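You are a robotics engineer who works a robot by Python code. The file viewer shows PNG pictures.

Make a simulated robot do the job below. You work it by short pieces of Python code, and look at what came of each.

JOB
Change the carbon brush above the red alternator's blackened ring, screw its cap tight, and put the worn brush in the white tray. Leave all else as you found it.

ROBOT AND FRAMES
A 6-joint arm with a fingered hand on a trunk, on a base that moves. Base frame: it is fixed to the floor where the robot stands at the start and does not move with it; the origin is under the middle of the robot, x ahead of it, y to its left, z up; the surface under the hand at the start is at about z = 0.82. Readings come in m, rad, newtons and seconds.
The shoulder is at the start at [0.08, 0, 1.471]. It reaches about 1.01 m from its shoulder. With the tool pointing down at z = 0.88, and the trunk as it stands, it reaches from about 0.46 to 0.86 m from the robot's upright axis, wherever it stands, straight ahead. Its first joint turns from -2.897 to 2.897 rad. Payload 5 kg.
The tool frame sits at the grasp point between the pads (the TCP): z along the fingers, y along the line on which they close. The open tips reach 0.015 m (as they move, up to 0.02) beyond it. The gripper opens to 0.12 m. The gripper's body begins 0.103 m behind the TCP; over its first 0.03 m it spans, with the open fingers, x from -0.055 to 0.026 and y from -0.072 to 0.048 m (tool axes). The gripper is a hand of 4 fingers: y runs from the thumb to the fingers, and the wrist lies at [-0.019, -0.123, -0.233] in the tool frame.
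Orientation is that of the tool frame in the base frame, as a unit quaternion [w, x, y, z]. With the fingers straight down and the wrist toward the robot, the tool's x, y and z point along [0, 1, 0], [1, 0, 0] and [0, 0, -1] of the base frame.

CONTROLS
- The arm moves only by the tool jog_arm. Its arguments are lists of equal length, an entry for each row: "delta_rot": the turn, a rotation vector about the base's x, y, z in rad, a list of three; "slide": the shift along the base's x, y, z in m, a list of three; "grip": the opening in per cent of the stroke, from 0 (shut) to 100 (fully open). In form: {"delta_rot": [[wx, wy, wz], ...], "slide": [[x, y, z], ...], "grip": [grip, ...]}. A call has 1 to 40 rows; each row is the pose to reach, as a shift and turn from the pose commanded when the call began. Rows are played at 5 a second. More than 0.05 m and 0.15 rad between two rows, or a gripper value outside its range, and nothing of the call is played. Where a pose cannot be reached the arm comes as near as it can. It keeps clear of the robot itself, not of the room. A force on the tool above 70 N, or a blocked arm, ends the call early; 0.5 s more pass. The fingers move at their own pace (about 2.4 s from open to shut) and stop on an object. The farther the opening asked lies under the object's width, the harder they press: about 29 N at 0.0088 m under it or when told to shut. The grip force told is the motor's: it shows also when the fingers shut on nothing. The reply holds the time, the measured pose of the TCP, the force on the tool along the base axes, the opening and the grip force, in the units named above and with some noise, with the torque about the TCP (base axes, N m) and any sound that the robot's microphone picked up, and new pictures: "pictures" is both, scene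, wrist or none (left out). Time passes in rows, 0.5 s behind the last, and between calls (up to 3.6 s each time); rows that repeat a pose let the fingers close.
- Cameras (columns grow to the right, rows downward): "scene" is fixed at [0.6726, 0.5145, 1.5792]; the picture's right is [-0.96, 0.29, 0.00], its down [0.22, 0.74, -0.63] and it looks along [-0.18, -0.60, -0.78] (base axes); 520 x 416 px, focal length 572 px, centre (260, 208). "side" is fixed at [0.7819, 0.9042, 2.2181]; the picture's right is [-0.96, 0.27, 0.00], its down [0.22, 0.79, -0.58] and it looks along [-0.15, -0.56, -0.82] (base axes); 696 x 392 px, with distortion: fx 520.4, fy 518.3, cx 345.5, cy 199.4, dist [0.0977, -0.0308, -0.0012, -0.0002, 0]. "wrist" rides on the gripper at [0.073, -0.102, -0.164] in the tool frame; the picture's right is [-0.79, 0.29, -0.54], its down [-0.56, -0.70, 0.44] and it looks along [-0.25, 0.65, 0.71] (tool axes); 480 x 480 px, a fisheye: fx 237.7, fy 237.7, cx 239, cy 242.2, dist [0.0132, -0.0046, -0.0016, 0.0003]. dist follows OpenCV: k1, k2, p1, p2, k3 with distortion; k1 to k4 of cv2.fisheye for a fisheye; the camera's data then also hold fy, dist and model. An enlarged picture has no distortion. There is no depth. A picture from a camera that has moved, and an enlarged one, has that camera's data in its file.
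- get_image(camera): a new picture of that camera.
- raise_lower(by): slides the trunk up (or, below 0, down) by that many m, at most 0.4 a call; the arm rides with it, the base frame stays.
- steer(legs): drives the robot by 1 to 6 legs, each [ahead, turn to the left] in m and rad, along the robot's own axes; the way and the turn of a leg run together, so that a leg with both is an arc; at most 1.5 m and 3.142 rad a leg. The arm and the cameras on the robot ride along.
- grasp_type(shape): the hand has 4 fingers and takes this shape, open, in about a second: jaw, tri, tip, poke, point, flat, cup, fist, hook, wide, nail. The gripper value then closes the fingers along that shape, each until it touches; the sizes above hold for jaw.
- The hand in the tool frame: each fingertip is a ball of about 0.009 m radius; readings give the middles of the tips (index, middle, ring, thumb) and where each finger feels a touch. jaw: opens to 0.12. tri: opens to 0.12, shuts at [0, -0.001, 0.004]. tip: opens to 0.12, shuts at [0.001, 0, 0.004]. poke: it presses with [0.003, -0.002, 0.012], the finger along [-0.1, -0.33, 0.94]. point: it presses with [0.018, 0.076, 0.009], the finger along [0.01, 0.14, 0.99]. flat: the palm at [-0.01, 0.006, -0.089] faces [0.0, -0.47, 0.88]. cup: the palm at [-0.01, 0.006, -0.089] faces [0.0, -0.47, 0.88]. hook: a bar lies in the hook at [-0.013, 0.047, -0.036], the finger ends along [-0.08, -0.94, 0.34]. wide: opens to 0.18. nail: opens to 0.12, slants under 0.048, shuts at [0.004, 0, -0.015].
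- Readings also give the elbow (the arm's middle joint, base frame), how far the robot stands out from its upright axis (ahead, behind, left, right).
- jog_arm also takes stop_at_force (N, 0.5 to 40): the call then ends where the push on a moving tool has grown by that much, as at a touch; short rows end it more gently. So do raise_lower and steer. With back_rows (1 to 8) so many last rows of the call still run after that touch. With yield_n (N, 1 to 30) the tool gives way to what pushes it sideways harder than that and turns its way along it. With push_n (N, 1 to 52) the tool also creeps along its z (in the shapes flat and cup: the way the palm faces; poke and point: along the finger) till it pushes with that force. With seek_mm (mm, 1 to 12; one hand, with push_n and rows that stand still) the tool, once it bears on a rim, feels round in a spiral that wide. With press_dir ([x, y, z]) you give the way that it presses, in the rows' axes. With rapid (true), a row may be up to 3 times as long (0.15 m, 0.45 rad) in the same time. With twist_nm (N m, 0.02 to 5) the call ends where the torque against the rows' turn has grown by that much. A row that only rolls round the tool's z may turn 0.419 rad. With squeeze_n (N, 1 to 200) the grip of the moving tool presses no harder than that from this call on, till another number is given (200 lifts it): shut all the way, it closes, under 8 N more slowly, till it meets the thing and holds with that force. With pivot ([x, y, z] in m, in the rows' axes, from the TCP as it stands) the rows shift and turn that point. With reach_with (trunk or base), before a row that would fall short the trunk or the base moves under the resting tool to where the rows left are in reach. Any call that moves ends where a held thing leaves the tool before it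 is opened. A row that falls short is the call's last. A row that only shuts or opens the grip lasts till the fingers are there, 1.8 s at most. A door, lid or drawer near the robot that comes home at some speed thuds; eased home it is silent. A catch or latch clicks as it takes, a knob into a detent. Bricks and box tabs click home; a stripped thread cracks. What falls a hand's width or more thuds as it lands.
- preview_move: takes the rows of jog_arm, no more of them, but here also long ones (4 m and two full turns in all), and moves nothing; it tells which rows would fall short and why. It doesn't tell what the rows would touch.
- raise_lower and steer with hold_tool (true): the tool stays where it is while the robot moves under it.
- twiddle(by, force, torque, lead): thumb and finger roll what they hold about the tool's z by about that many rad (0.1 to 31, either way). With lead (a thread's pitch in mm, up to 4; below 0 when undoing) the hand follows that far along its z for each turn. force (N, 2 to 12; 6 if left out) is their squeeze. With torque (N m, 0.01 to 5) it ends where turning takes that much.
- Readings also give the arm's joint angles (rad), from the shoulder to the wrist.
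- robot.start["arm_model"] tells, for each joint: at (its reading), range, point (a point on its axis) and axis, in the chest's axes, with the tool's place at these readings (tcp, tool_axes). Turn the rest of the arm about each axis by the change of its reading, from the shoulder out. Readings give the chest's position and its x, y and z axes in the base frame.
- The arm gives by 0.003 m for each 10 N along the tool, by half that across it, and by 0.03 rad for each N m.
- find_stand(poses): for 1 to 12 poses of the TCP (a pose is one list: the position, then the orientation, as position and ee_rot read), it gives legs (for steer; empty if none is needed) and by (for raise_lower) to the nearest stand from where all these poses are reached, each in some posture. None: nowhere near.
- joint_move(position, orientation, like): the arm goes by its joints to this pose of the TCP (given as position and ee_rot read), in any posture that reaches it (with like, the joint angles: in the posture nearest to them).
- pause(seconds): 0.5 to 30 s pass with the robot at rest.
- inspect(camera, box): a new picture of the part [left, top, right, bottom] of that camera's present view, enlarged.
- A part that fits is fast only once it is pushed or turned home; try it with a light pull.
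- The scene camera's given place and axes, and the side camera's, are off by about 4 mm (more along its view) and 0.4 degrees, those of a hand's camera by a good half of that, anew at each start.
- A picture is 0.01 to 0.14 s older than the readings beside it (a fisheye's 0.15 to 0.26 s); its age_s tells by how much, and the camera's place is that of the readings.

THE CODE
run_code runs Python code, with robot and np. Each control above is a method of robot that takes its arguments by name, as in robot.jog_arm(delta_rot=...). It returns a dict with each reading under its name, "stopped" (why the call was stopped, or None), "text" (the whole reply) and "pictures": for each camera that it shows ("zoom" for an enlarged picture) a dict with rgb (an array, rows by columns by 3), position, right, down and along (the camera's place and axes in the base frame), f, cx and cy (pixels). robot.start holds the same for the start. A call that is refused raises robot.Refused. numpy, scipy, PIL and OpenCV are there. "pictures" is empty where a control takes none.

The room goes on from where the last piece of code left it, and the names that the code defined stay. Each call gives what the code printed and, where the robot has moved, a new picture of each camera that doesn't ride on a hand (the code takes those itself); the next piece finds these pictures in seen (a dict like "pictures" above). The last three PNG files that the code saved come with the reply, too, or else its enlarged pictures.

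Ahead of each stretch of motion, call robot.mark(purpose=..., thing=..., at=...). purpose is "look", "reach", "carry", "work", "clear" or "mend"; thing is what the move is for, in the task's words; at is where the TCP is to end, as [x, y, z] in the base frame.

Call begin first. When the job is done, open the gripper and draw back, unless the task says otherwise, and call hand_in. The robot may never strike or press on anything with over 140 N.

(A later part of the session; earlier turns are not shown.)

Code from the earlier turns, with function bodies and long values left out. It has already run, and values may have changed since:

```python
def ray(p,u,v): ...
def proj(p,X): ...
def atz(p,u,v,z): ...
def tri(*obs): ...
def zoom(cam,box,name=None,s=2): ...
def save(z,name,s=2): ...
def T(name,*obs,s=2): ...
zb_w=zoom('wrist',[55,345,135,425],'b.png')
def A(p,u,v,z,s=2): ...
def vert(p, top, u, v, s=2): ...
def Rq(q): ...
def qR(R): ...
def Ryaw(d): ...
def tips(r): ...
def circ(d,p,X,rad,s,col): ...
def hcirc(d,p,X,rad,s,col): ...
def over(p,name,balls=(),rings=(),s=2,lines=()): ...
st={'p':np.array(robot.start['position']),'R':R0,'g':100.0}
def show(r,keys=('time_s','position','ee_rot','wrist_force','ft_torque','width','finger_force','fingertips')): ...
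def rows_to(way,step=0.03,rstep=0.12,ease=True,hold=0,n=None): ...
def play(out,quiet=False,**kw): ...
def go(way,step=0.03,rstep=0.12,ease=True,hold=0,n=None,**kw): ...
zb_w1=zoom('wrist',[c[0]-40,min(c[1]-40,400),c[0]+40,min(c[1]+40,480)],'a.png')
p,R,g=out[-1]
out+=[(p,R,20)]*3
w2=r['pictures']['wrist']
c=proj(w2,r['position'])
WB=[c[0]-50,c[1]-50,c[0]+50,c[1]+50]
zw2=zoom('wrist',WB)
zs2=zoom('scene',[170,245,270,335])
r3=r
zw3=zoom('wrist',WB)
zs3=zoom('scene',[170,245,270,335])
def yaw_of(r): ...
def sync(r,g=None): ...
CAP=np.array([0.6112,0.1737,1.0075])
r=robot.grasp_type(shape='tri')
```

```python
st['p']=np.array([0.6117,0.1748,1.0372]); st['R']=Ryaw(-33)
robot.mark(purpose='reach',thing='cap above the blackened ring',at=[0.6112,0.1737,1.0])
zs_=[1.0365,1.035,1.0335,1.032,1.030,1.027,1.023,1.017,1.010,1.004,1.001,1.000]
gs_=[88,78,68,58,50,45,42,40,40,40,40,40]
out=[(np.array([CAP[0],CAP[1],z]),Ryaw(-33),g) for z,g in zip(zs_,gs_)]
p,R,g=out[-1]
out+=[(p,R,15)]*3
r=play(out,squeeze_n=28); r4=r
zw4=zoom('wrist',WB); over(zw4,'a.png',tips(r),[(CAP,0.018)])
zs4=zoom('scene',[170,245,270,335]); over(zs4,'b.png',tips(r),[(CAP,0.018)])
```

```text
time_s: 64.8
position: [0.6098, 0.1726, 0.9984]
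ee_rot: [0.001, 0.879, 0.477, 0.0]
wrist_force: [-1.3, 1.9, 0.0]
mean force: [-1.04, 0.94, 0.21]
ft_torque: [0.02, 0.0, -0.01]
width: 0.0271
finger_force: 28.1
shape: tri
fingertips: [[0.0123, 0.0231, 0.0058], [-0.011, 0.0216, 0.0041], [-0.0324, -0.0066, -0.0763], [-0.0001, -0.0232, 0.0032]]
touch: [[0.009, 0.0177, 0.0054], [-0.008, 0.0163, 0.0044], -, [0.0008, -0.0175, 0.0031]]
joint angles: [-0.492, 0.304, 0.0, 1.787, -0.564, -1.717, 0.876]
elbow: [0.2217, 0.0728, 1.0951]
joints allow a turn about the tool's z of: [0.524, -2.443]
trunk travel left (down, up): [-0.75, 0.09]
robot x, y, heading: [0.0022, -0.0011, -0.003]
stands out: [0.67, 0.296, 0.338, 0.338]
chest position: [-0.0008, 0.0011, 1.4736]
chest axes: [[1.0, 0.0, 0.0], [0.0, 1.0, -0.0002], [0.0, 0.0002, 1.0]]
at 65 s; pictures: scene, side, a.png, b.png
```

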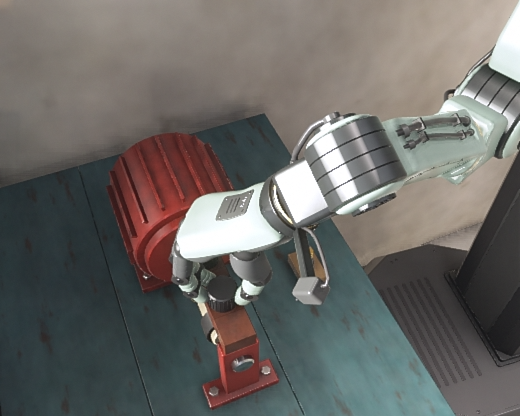

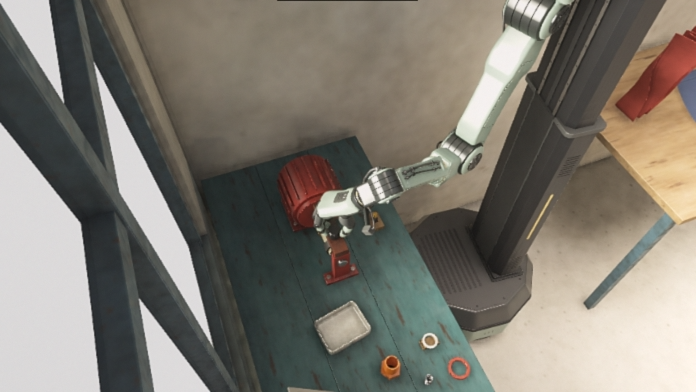

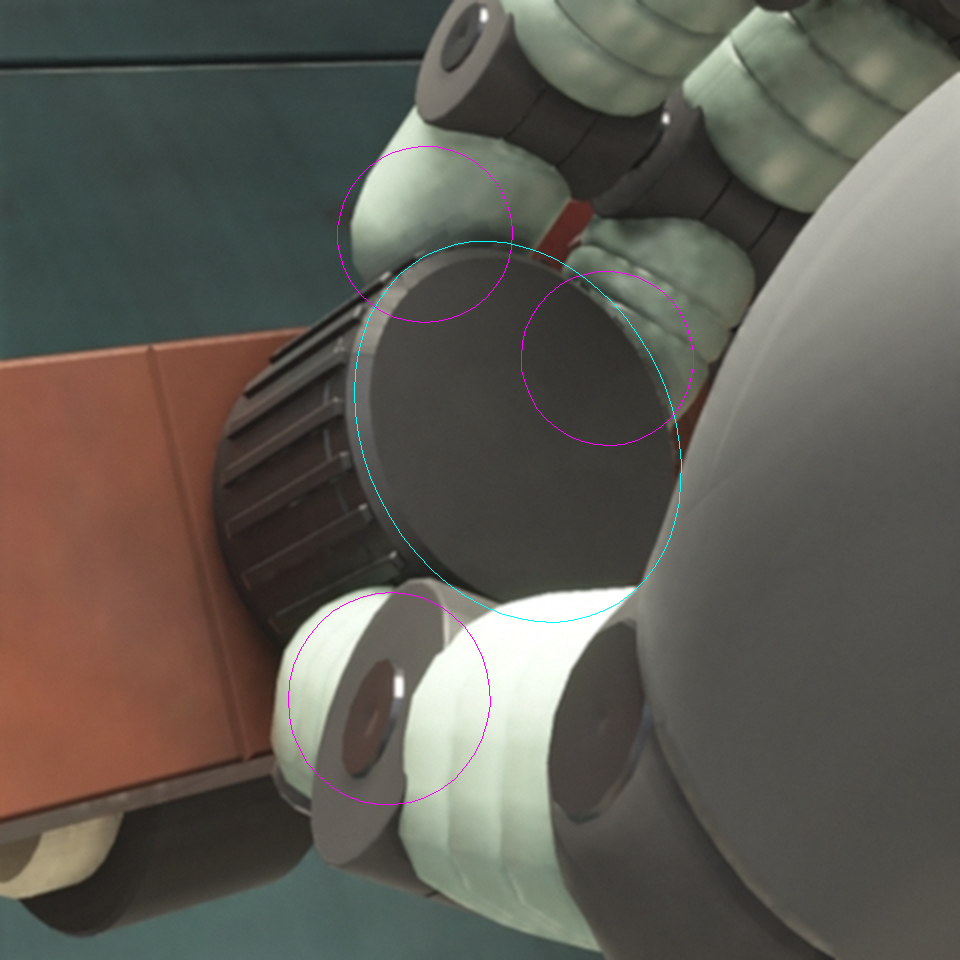

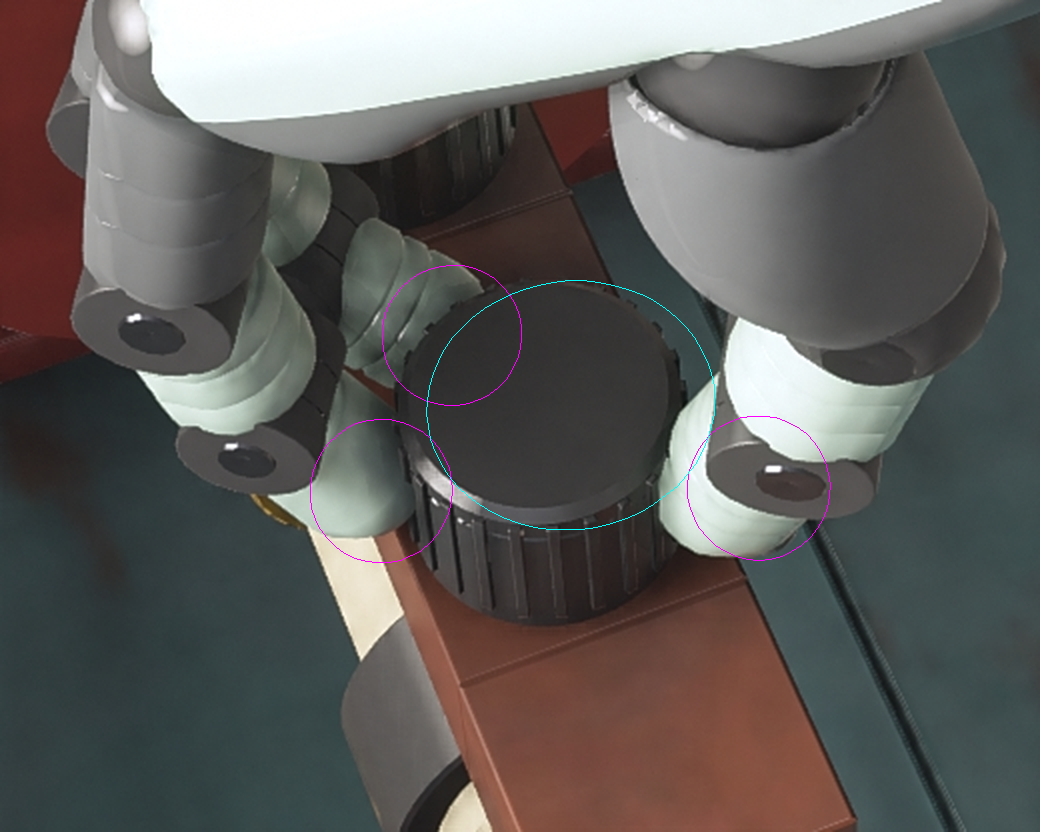

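```python
st['p']=np.array([0.6101,0.1728,0.999])
OFF=np.array([0.0009,0.0008,0])   # cap centre in tool frame
AX=st['p']+Ryaw(-33).apply(OFF); print(AX)
st['yaw']=-33.
def turn_rows(y0,y1,dz,g,rate=0.13,z0=None,ax=None):
    ax=AX if ax is None else ax
    z0=st['p'][2] if z0 is None else z0
    N=int(np.ceil(abs(np.radians(y1-y0))/rate*1.33)); out=[]
    for k in range(1,N+1):
        t=k/N; t=0.35*t+0.65*(3*t*t-2*t**3); R=Ryaw(y0+(y1-y0)*t)
        p=np.array([ax[0],ax[1],z0+dz*t])-R.apply(OFF); out.append((p,R,g))
    return out
robot.mark(purpose='work',thing='cap above the blackened ring (unscrew)',at=[0.611,0.173,1.0])
r=play(turn_rows(-33,-5,0.0002,15,rate=0.07),twist_nm=1.6); r5=r; print(yaw_of(r))
zw5=zoom('wrist',WB); over(zw5,'a.png',tips(r),[(CAP,0.018)])
zs5=zoom('scene',[170,245,270,335]); over(zs5,'b.png',tips(r),[(CAP,0.018)])
```

```text
[0.6113 0.1731 0.999 ]
time_s: 67.2
position: [0.6117, 0.1735, 0.9987]
ee_rot: [0.003, 0.738, 0.675, 0.0]
wrist_force: [-2.4, 3.1, 0.1]
ft_torque: [-0.03, -0.01, -0.06]
width: 0.0259
finger_force: 26.0
shape: tri
fingertips: [[0.0117, 0.0222, 0.0042], [-0.011, 0.0216, 0.0041], [-0.033, -0.0048, -0.0779], [-0.004, -0.0231, 0.0029]]
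touch: [[0.0099, 0.0168, 0.0038], [-0.0085, 0.0171, 0.0045], -, [-0.0024, -0.0167, 0.0025]]
joint angles: [-0.386, 0.225, 0.0, 1.901, -0.283, -1.534, 0.396]
elbow: [0.2012, 0.0506, 1.0805]
joints allow a turn about the tool's z of: [1.047, -2.094]
trunk travel left (down, up): [-0.75, 0.09]
robot x, y, heading: [0.0022, -0.0011, -0.003]
stands out: [0.679, 0.296, 0.338, 0.338]
chest position: [0.0001, 0.0007, 1.4722]
chest axes: [[1.0, 0.0004, 0.0], [-0.0004, 1.0, -0.0007], [0.0, 0.0007, 1.0]]
-5.1052828161544
at 67 s; pictures: scene, side, a.png, b.png
```

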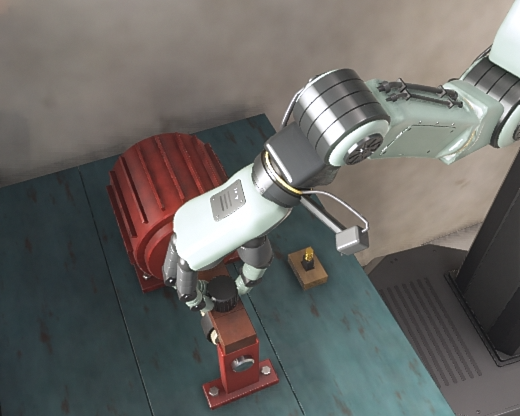

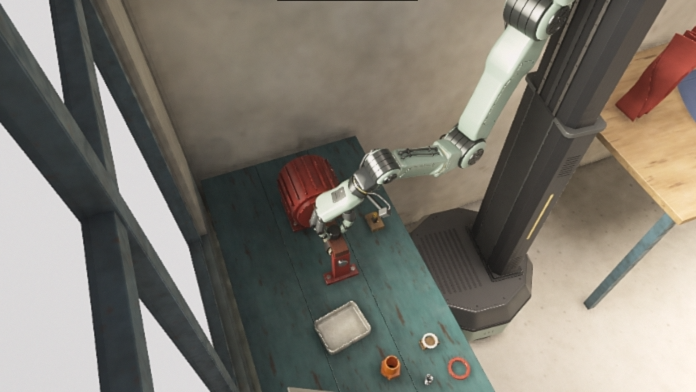

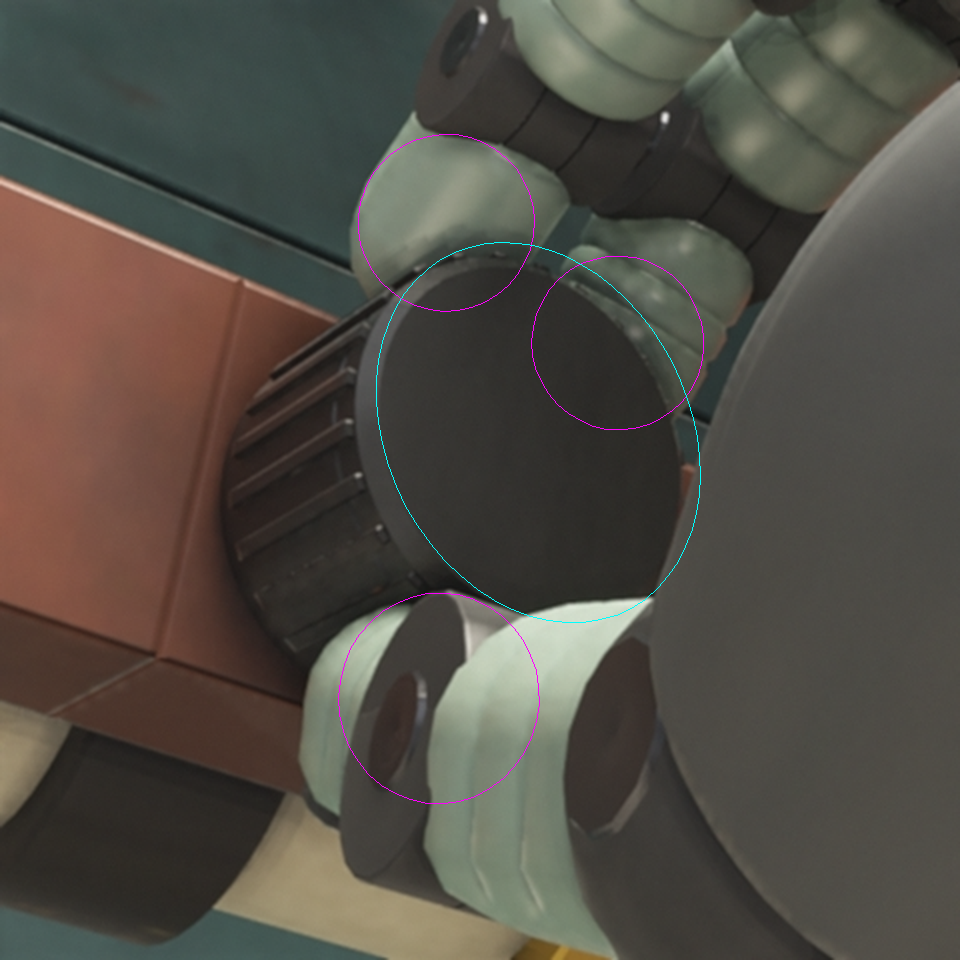

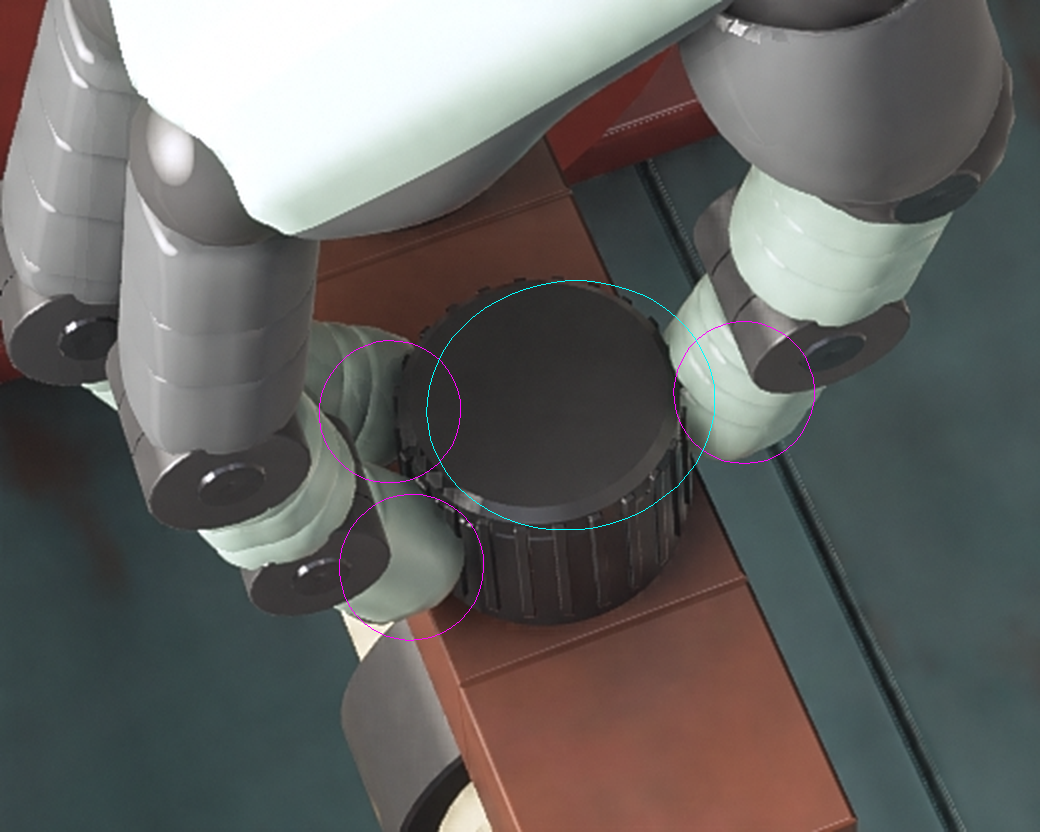

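```python
r=play(turn_rows(-5,68,0.0006,15,rate=0.14),twist_nm=1.6,squeeze_n=18); r6=r; print(yaw_of(r))
zw6=zoom('wrist',WB); over(zw6,'a.png',tips(r),[(CAP,0.018)])
zs6=zoom('scene',[170,245,270,335]); over(zs6,'b.png',tips(r),[(CAP,0.018)])
```

```text
time_s: 70.1
position: [0.6123, 0.1721, 1.0004]
ee_rot: [0.0, 0.193, 0.981, 0.002]
wrist_force: [-3.9, 0.1, -1.6]
ft_torque: [0.02, 0.04, -0.03]
width: 0.0262
finger_force: 18.4
shape: tri
fingertips: [[0.0114, 0.0229, 0.0053], [-0.011, 0.0216, 0.0041], [-0.033, -0.0048, -0.0779], [-0.0002, -0.0242, 0.0031]]
touch: [[0.0086, 0.0173, 0.0047], [-0.0084, 0.0164, 0.0043], -, [0.0, -0.0169, 0.0029]]
joint angles: [-0.098, 0.379, 0.0, 1.67, 0.571, -1.686, -0.909]
elbow: [0.267, 0.0172, 1.1064]
joints allow a turn about the tool's z of: [2.269, -0.698]
trunk travel left (down, up): [-0.75, 0.09]
robot x, y, heading: [0.0022, -0.0011, -0.003]
stands out: [0.68, 0.296, 0.338, 0.338]
chest position: [0.0002, 0.0006, 1.4742]
chest axes: [[1.0, 0.0, 0.0], [0.0, 1.0, -0.0002], [0.0, 0.0002, 1.0]]
67.73969098634522
at 70 s; pictures: scene, side, a.png, b.png
```

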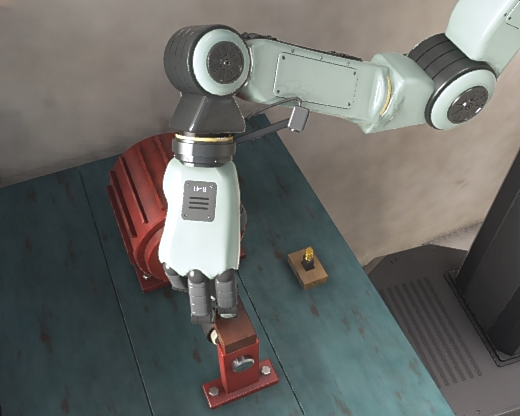

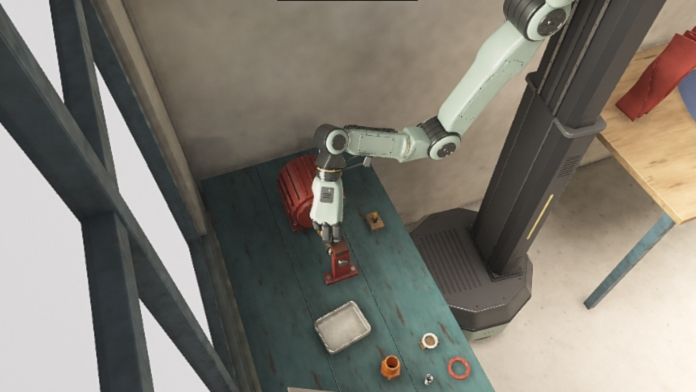

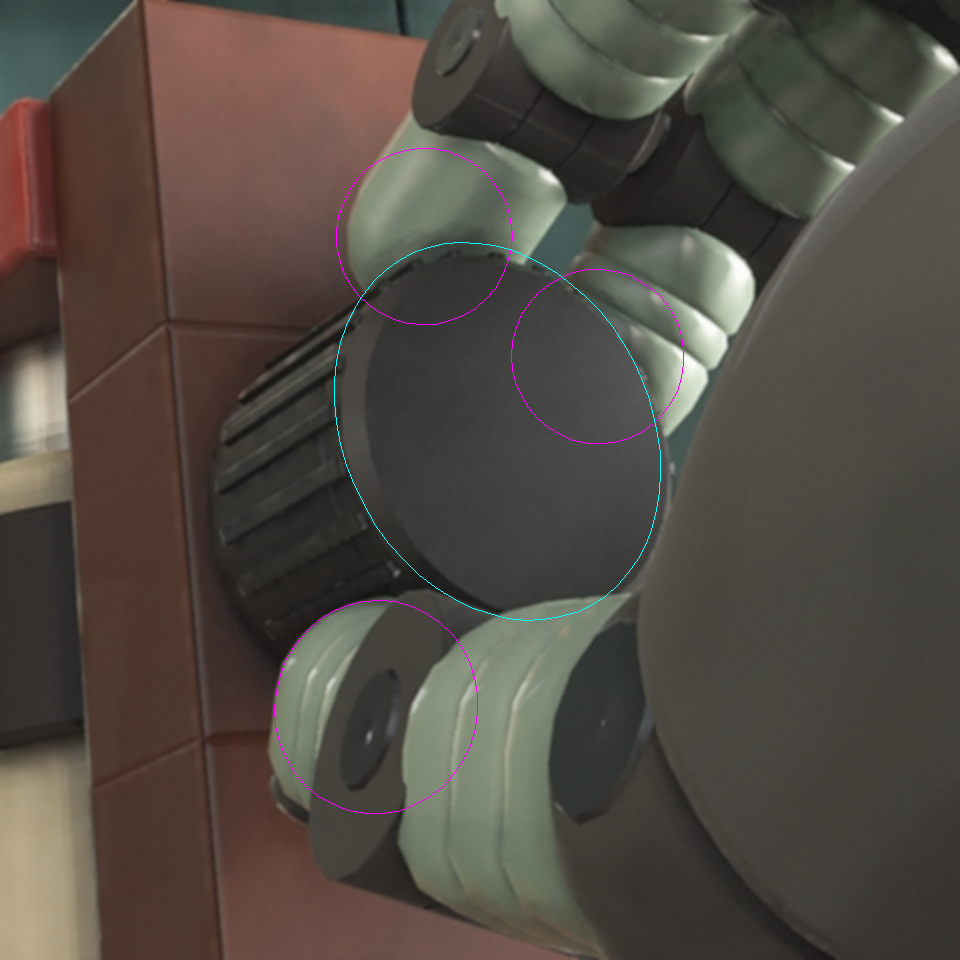

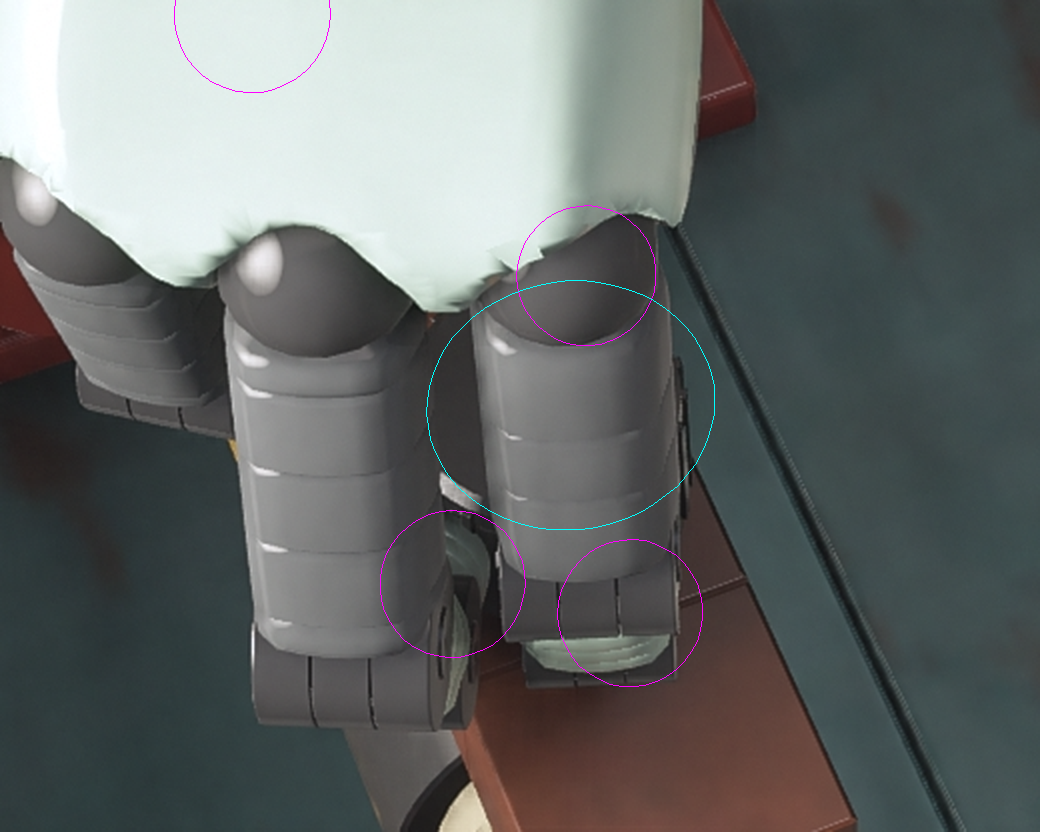

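```python
AX=np.array([0.6107,0.1733,0])
def back_rows(y0,y1,gopen=38,gclose=15,dz=0.0):
    p,R=st['p'].copy(),st['R']
    out=[(p,R,33)]
    rows=turn_rows(y0,y1,dz,gopen,rate=0.26)
    rows[0]=(rows[0][0],rows[0][1],34); rows[1]=(rows[1][0],rows[1][1],36); rows[-1]=(rows[-1][0],rows[-1][1],34)
    out+=rows
    p,R,g=out[-1]
    out+=[(p,R,gclose)]*2
    return out
try:
    r=play(back_rows(68,-35),squeeze_n=18); r7=r; print(yaw_of(r))
except robot.Refused as e: print('refused',e)
zw7=zoom('wrist',WB); over(zw7,'a.png',tips(r),[(CAP,0.018)])
zs7=zoom('scene',[170,245,270,335]); over(zs7,'b.png',tips(r),[(CAP,0.018)])
```

```text
time_s: 75.4
position: [0.6113, 0.1722, 0.9997]
ee_rot: [0.002, 0.886, 0.464, 0.002]
wrist_force: [1.3, -0.6, 0.3]
mean force: [1.59, -1.01, 0.38]
ft_torque: [0.0, 0.01, 0.02]
width: 0.0287
finger_force: 17.3
shape: tri
fingertips: [[0.0112, 0.0217, 0.0048], [-0.0121, 0.0197, 0.0045], [-0.0332, -0.0087, -0.0735], [0.0007, -0.0264, 0.0037]]
touch: [[0.0073, 0.0157, 0.0056], [-0.0071, 0.0147, 0.004], -, [-0.0007, -0.0189, 0.0028]]
joint angles: [-0.497, 0.307, 0.0, 1.78, -0.581, -1.724, 0.906]
elbow: [0.2179, 0.0759, 1.0973]
joints allow a turn about the tool's z of: [0.524, -2.618]
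trunk travel left (down, up): [-0.75, 0.09]
robot x, y, heading: [0.0022, -0.0011, -0.003]
stands out: [0.669, 0.296, 0.338, 0.338]
chest position: [0.0007, 0.0003, 1.4742]
chest axes: [[1.0, 0.0, -0.0004], [0.0, 1.0, 0.0], [0.0004, 0.0, 1.0]]
-34.71797634826247
at 75 s; pictures: scene, side, a.png, b.png
```

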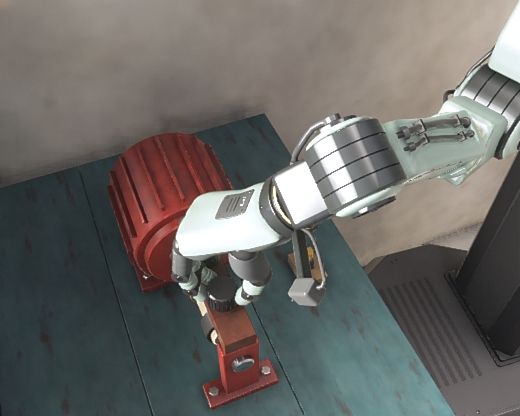

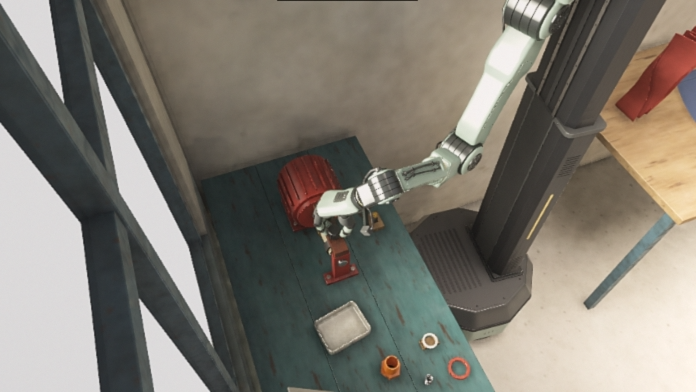

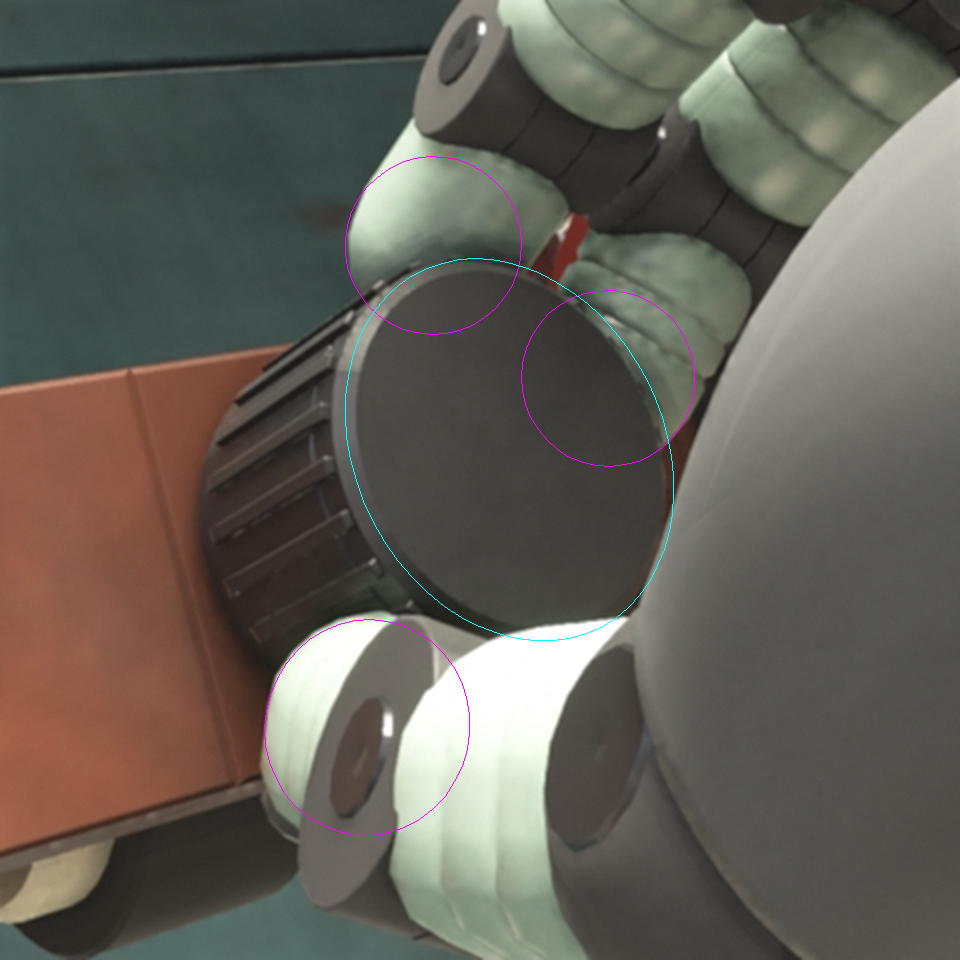

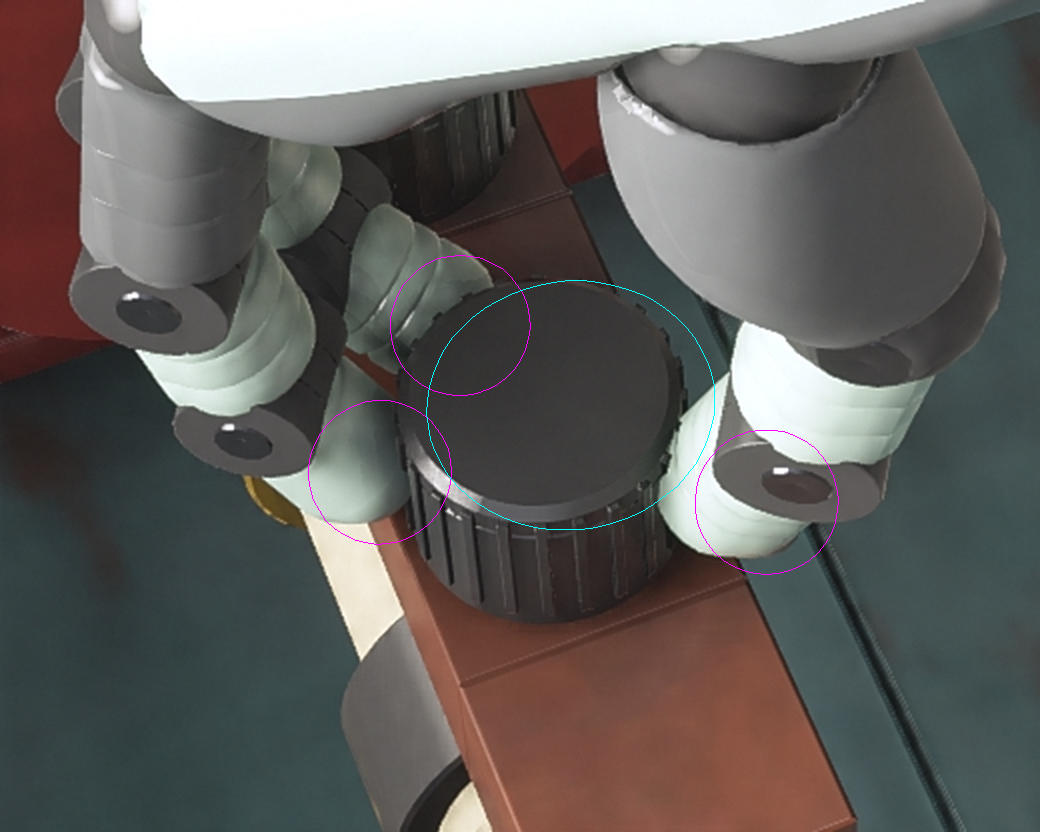

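```python
def captop(z):
    # row of the lower edge of the cap's flat top and of its skirt in the scene zoom
    g=z['rgb'].astype(float).mean(2); rr=z['rgb'].astype(float)
    col=(rr[:,:,0]-rr[:,:,2])[:,268:280].mean(1)
    out=[]
    for a,b in [(120,150),(295,325)]:
        d=np.abs(np.diff(col[a:b])); i=d.argmax(); w=d[max(i-2,0):i+3]; out.append(a+max(i-2,0)+(w*np.arange(len(w))).sum()/w.sum())
    return np.round(out,2)
for z in (zs2,zs3,zs4,zs5,zs7): print(captop(z))
p=zs2; print('px per mm', proj(p,CAP+[0,0,0.001])-proj(p,CAP))
OFF=np.array([0.0004,0.0,0]); AX=np.array([0.6098,0.1733,0])
r=play(turn_rows(-35,68,0.002,15,rate=0.18)+[turn_rows(-35,68,0.002,15,rate=0.18)[-1]]*2,twist_nm=1.0); r8=r; print(yaw_of(r))
zw8=zoom('wrist',WB); over(zw8,'a.png',tips(r),[(CAP,0.018)])
```

```text
[139.39 312.19]
[121.29 312.16]
[141.34 312.07]
[139.85 311.95]
[140.   311.14]
px per mm [-0.1879 -2.0841]
time_s: 78.9
position: [0.6132, 0.1738, 1.0014]
ee_rot: [0.002, 0.19, 0.982, 0.001]
wrist_force: [3.7, 1.3, -1.8]
mean force: [3.38, 1.57, -1.14]
ft_torque: [0.04, -0.05, -0.06]
width: 0.0258
finger_force: 18.0
shape: tri
fingertips: [[0.011, 0.0205, 0.0052], [-0.0117, 0.0202, 0.0051], [-0.0324, -0.0053, -0.0782], [0.0007, -0.0264, 0.0037]]
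touch: [[0.0072, 0.0157, 0.0054], [-0.0084, 0.0136, 0.0051], -, [-0.0005, -0.0183, 0.0023]]
joint angles: [-0.101, 0.38, 0.0, 1.674, 0.567, -1.691, -0.911]
elbow: [0.267, 0.0185, 1.1072]
joints allow a turn about the tool's z of: [2.269, -0.698]
trunk travel left (down, up): [-0.75, 0.09]
robot x, y, heading: [0.0022, -0.0011, -0.003]
stands out: [0.68, 0.296, 0.338, 0.338]
chest position: [0.0011, -0.0, 1.4731]
chest axes: [[1.0, 0.0001, -0.0008], [-0.0001, 1.0, -0.0005], [0.0008, 0.0005, 1.0]]
68.09940811686359
at 79 s; pictures: scene, side, a.png
```

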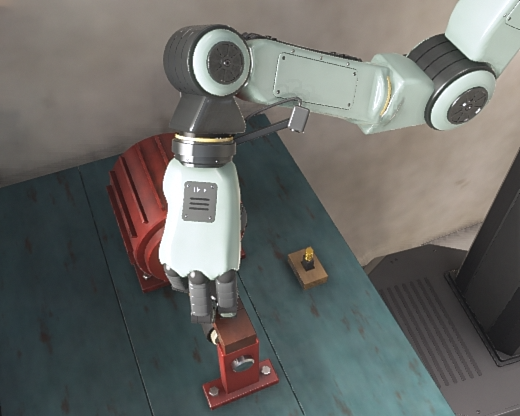

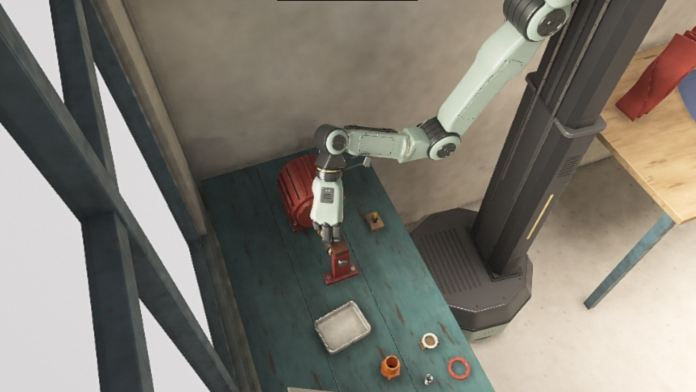

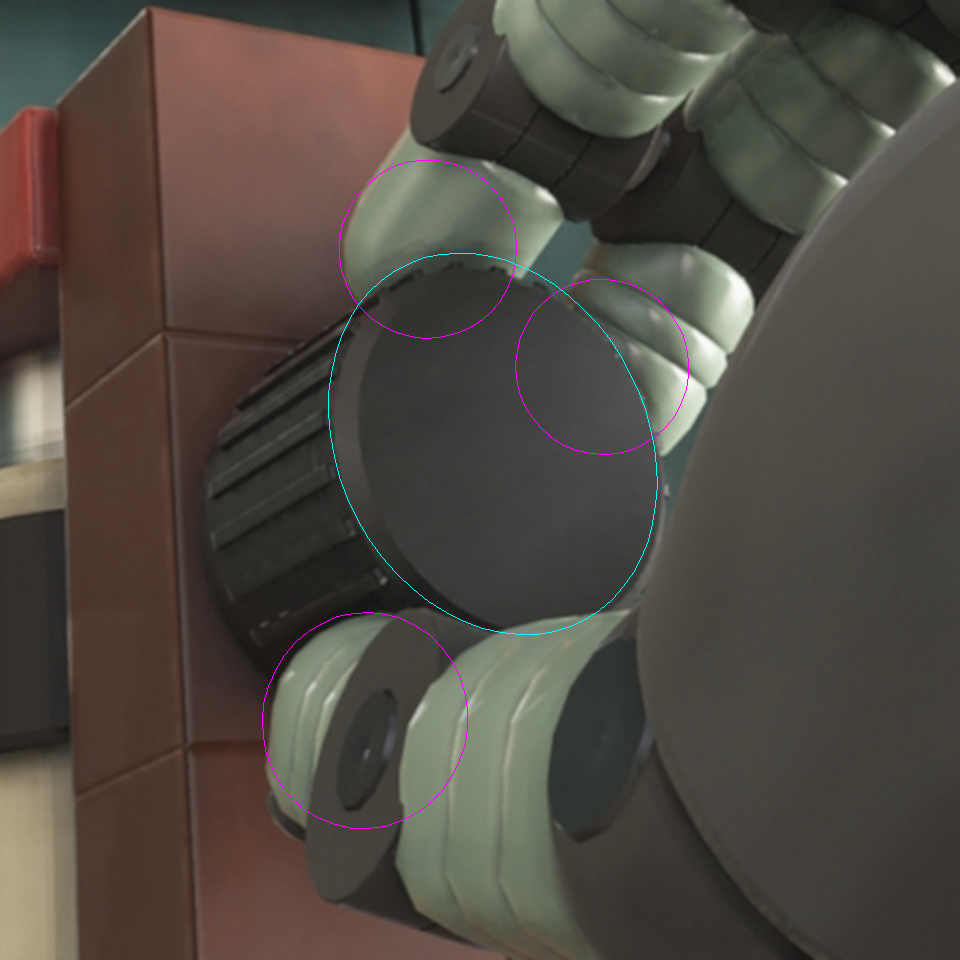

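```python
AX=np.array([0.6103,0.1735,0])
r=play(back_rows(68,-35,dz=-0.0014),squeeze_n=16); r9=r; print(yaw_of(r))
zs9=zoom('scene',[170,245,270,335]); print(captop(zs9)); over(zs9,'b.png')
rows=turn_rows(-35,68,0.003,15,rate=0.18)
r=play(rows+[rows[-1]]*2,twist_nm=1.0); r10=r; print(yaw_of(r),st['p'])
zw10=zoom('wrist',WB); over(zw10,'a.png',tips(r),[(CAP,0.018)])
```

```text
time_s: 84.2
position: [0.61, 0.1731, 1.0011]
ee_rot: [0.001, 0.888, 0.46, -0.002]
wrist_force: [0.4, -0.4, 0.7]
mean force: [-0.04, 0.04, -0.17]
ft_torque: [-0.03, -0.1, -0.01]
width: 0.0275
finger_force: 13.1
shape: tri
fingertips: [[0.0108, 0.0227, 0.0054], [-0.0108, 0.0215, 0.0047], [-0.0335, -0.0083, -0.0726], [-0.0001, -0.0253, 0.003]]
touch: [[0.0077, 0.0175, 0.0051], [-0.0069, 0.016, 0.0051], -, [-0.0002, -0.0182, 0.0029]]
joint angles: [-0.497, 0.314, 0.0, 1.775, -0.583, -1.737, 0.908]
elbow: [0.2231, 0.0752, 1.0931]
joints allow a turn about the tool's z of: [0.524, -2.618]
trunk travel left (down, up): [-0.75, 0.09]
robot x, y, heading: [0.0022, -0.0011, -0.003]
stands out: [0.669, 0.296, 0.338, 0.338]
chest position: [-0.0007, 0.0002, 1.4726]
chest axes: [[1.0, 0.0, -0.0001], [0.0, 1.0, -0.0001], [0.0001, 0.0001, 1.0]]
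-35.23006703442567
[138.9  310.16]
time_s: 87.7
position: [0.6108, 0.1726, 1.0013]
ee_rot: [-0.001, 0.192, 0.981, 0.0]
wrist_force: [1.1, -0.9, -5.5]
mean force: [1.01, -0.62, -4.0]
ft_torque: [-0.01, 0.01, 0.02]
width: 0.0268
finger_force: 15.9
shape: tri
fingertips: [[0.011, 0.0225, 0.0042], [-0.0123, 0.0209, 0.004], [-0.0324, -0.0044, -0.0779], [-0.0001, -0.0253, 0.003]]
touch: [[0.0078, 0.0174, 0.0054], [-0.0086, 0.0154, 0.0035], -, [-0.0007, -0.0178, 0.004]]
joint angles: [-0.101, 0.382, 0.0, 1.676, 0.567, -1.695, -0.906]
elbow: [0.2672, 0.0203, 1.1075]
joints allow a turn about the tool's z of: [2.269, -0.698]
trunk travel left (down, up): [-0.75, 0.09]
robot x, y, heading: [0.0022, -0.0011, -0.003]
stands out: [0.68, 0.296, 0.338, 0.338]
chest position: [0.0016, -0.0001, 1.474]
chest axes: [[1.0, 0.0, -0.0006], [0.0, 1.0, 0.0], [0.0006, 0.0, 1.0]]
67.85227931433458 [0.6107 0.1734 1.0034]
at 88 s; pictures: scene, side, b.png, a.png
```

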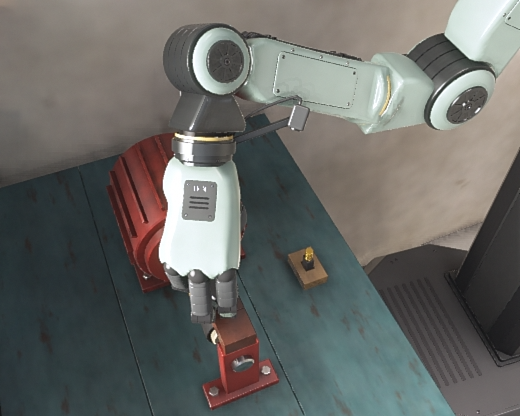

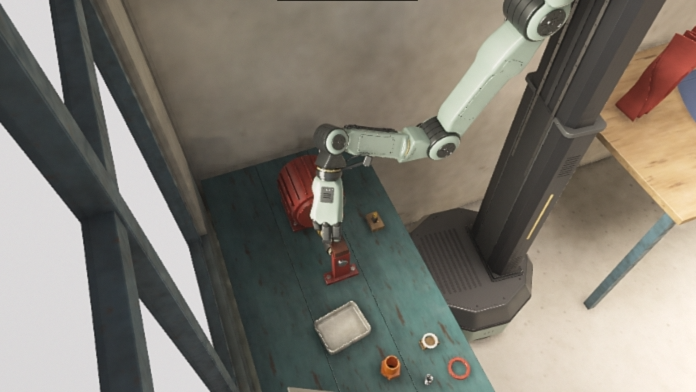

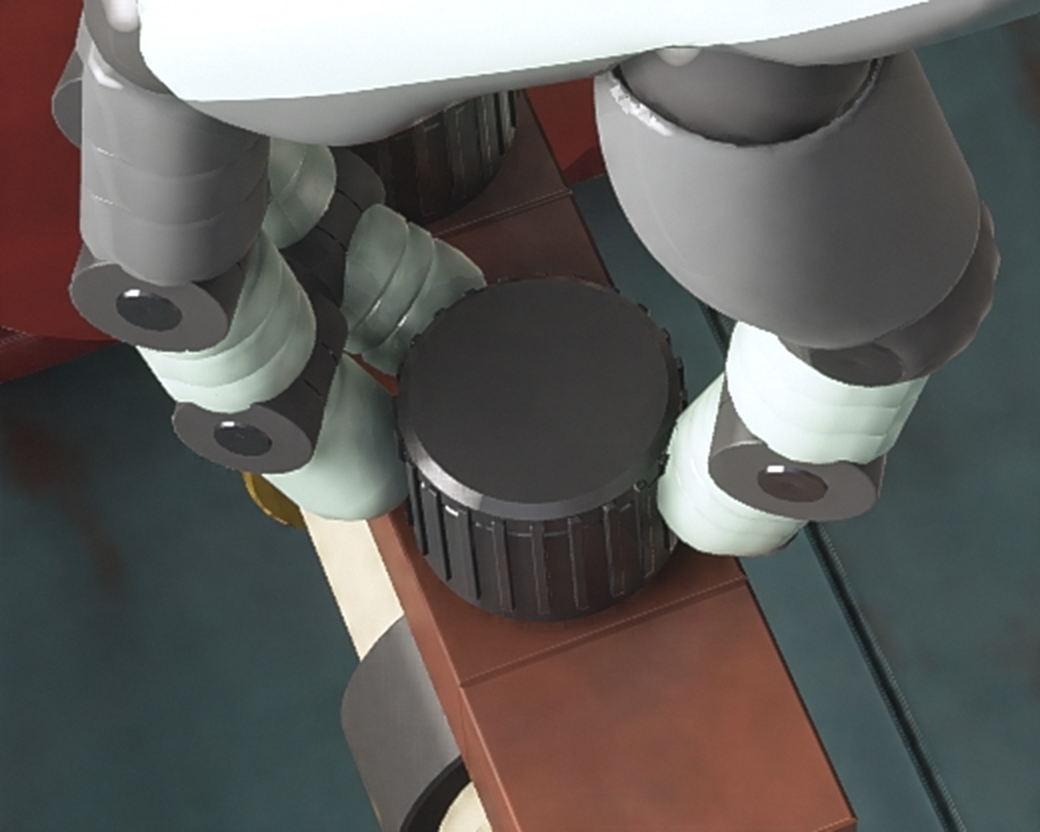

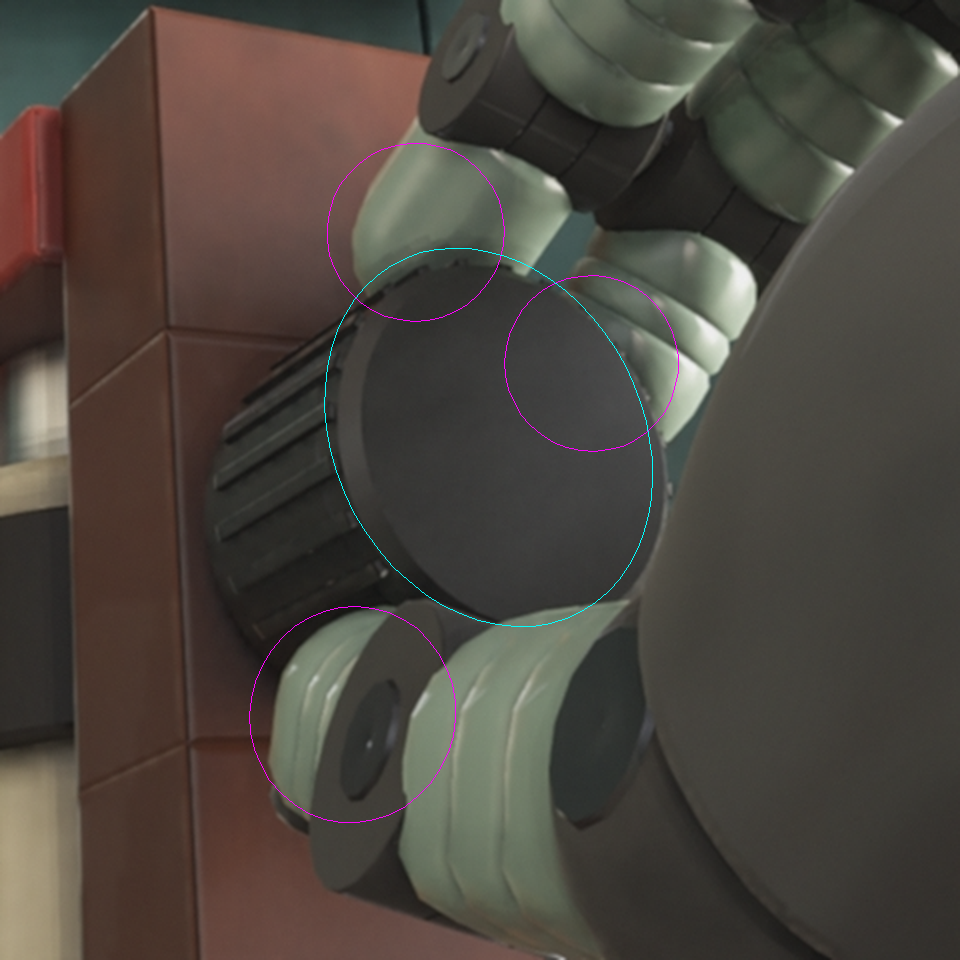

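```python
nstroke=3
for i in range(3):
    r=play(back_rows(68,-35,dz=-0.0025),squeeze_n=16,quiet=True); print('back',r['stopped'],r['mean force'],r['width'],r['touch'] if 'touch' in r else None)
    zs9=zoom('scene',[170,245,270,335]); print(captop(zs9)); over(zs9,'b.png')
    rows=turn_rows(-35,68,0.003,15,rate=0.18)
    r=play(rows+[rows[-1]]*2,twist_nm=1.0,quiet=True); nstroke+=1
    print(nstroke,r['stopped'],r['mean force'],r['ft_torque'],r['width'],st['p'])
    if r['stopped'] or r['mean force'][2]>-1.5: break
print(r['text'])
zw10=zoom('wrist',WB); over(zw10,'a.png',[],[(CAP,0.018)])
```

```text
back None [-0.41, 0.14, 0.02] 0.0258 [[0.0089, 0.0171, 0.0046], [-0.0069, 0.0159, 0.0051], None, [0.0003, -0.0185, 0.0042]]
[137.93 309.12]
4 None [2.05, -1.83, -6.35] [-0.03, -0.04, -0.05] 0.0261 [0.6107 0.1734 1.0039]
back None [-0.38, 0.54, 0.32] 0.0266 [[0.0089, 0.0162, 0.0053], [-0.0078, 0.0159, 0.0051], None, [0.0004, -0.0181, 0.0042]]
[136.88 307.99]
5 None [1.56, -1.19, -1.87] [0.01, -0.01, -0.02] 0.0271 [0.6107 0.1734 1.0044]
back None [0.25, 0.51, 0.04] 0.0267 [[0.0085, 0.0155, 0.0058], [-0.0085, 0.0163, 0.004], None, [0.0006, -0.0182, 0.0033]]
[135.36 306.84]
6 None [-0.66, 1.91, -4.61] [0.03, -0.01, -0.03] 0.0259 [0.6107 0.1734 1.0049]
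time_s: 113.2
position: [0.611, 0.1736, 1.0024]
ee_rot: [0.0, 0.19, 0.982, 0.002]
wrist_force: [-1.3, 2.4, -4.6]
mean force: [-0.66, 1.91, -4.61]
ft_torque: [0.03, -0.01, -0.03]
width: 0.0259
finger_force: 15.9
shape: tri
fingertips: [[0.0112, 0.0221, 0.0044], [-0.0114, 0.0215, 0.0049], [-0.0326, -0.0049, -0.0769], [-0.0004, -0.024, 0.003]]
touch: [[0.008, 0.0167, 0.0044], [-0.0095, 0.0158, 0.0041], -, [-0.0004, -0.0172, 0.0035]]
joint angles: [-0.099, 0.38, 0.0, 1.681, 0.571, -1.696, -0.908]
elbow: [0.2634, 0.0203, 1.1083]
joints allow a turn about the tool's z of: [2.269, -0.698]
trunk travel left (down, up): [-0.75, 0.09]
robot x, y, heading: [0.0022, -0.0011, -0.003]
stands out: [0.679, 0.296, 0.338, 0.338]
chest position: [0.0007, 0.0009, 1.4745]
chest axes: [[1.0, 0.0002, -0.0006], [-0.0002, 1.0, -0.0004], [0.0006, 0.0004, 1.0]]
at 113 s; pictures: scene, side, b.png, a.png
```

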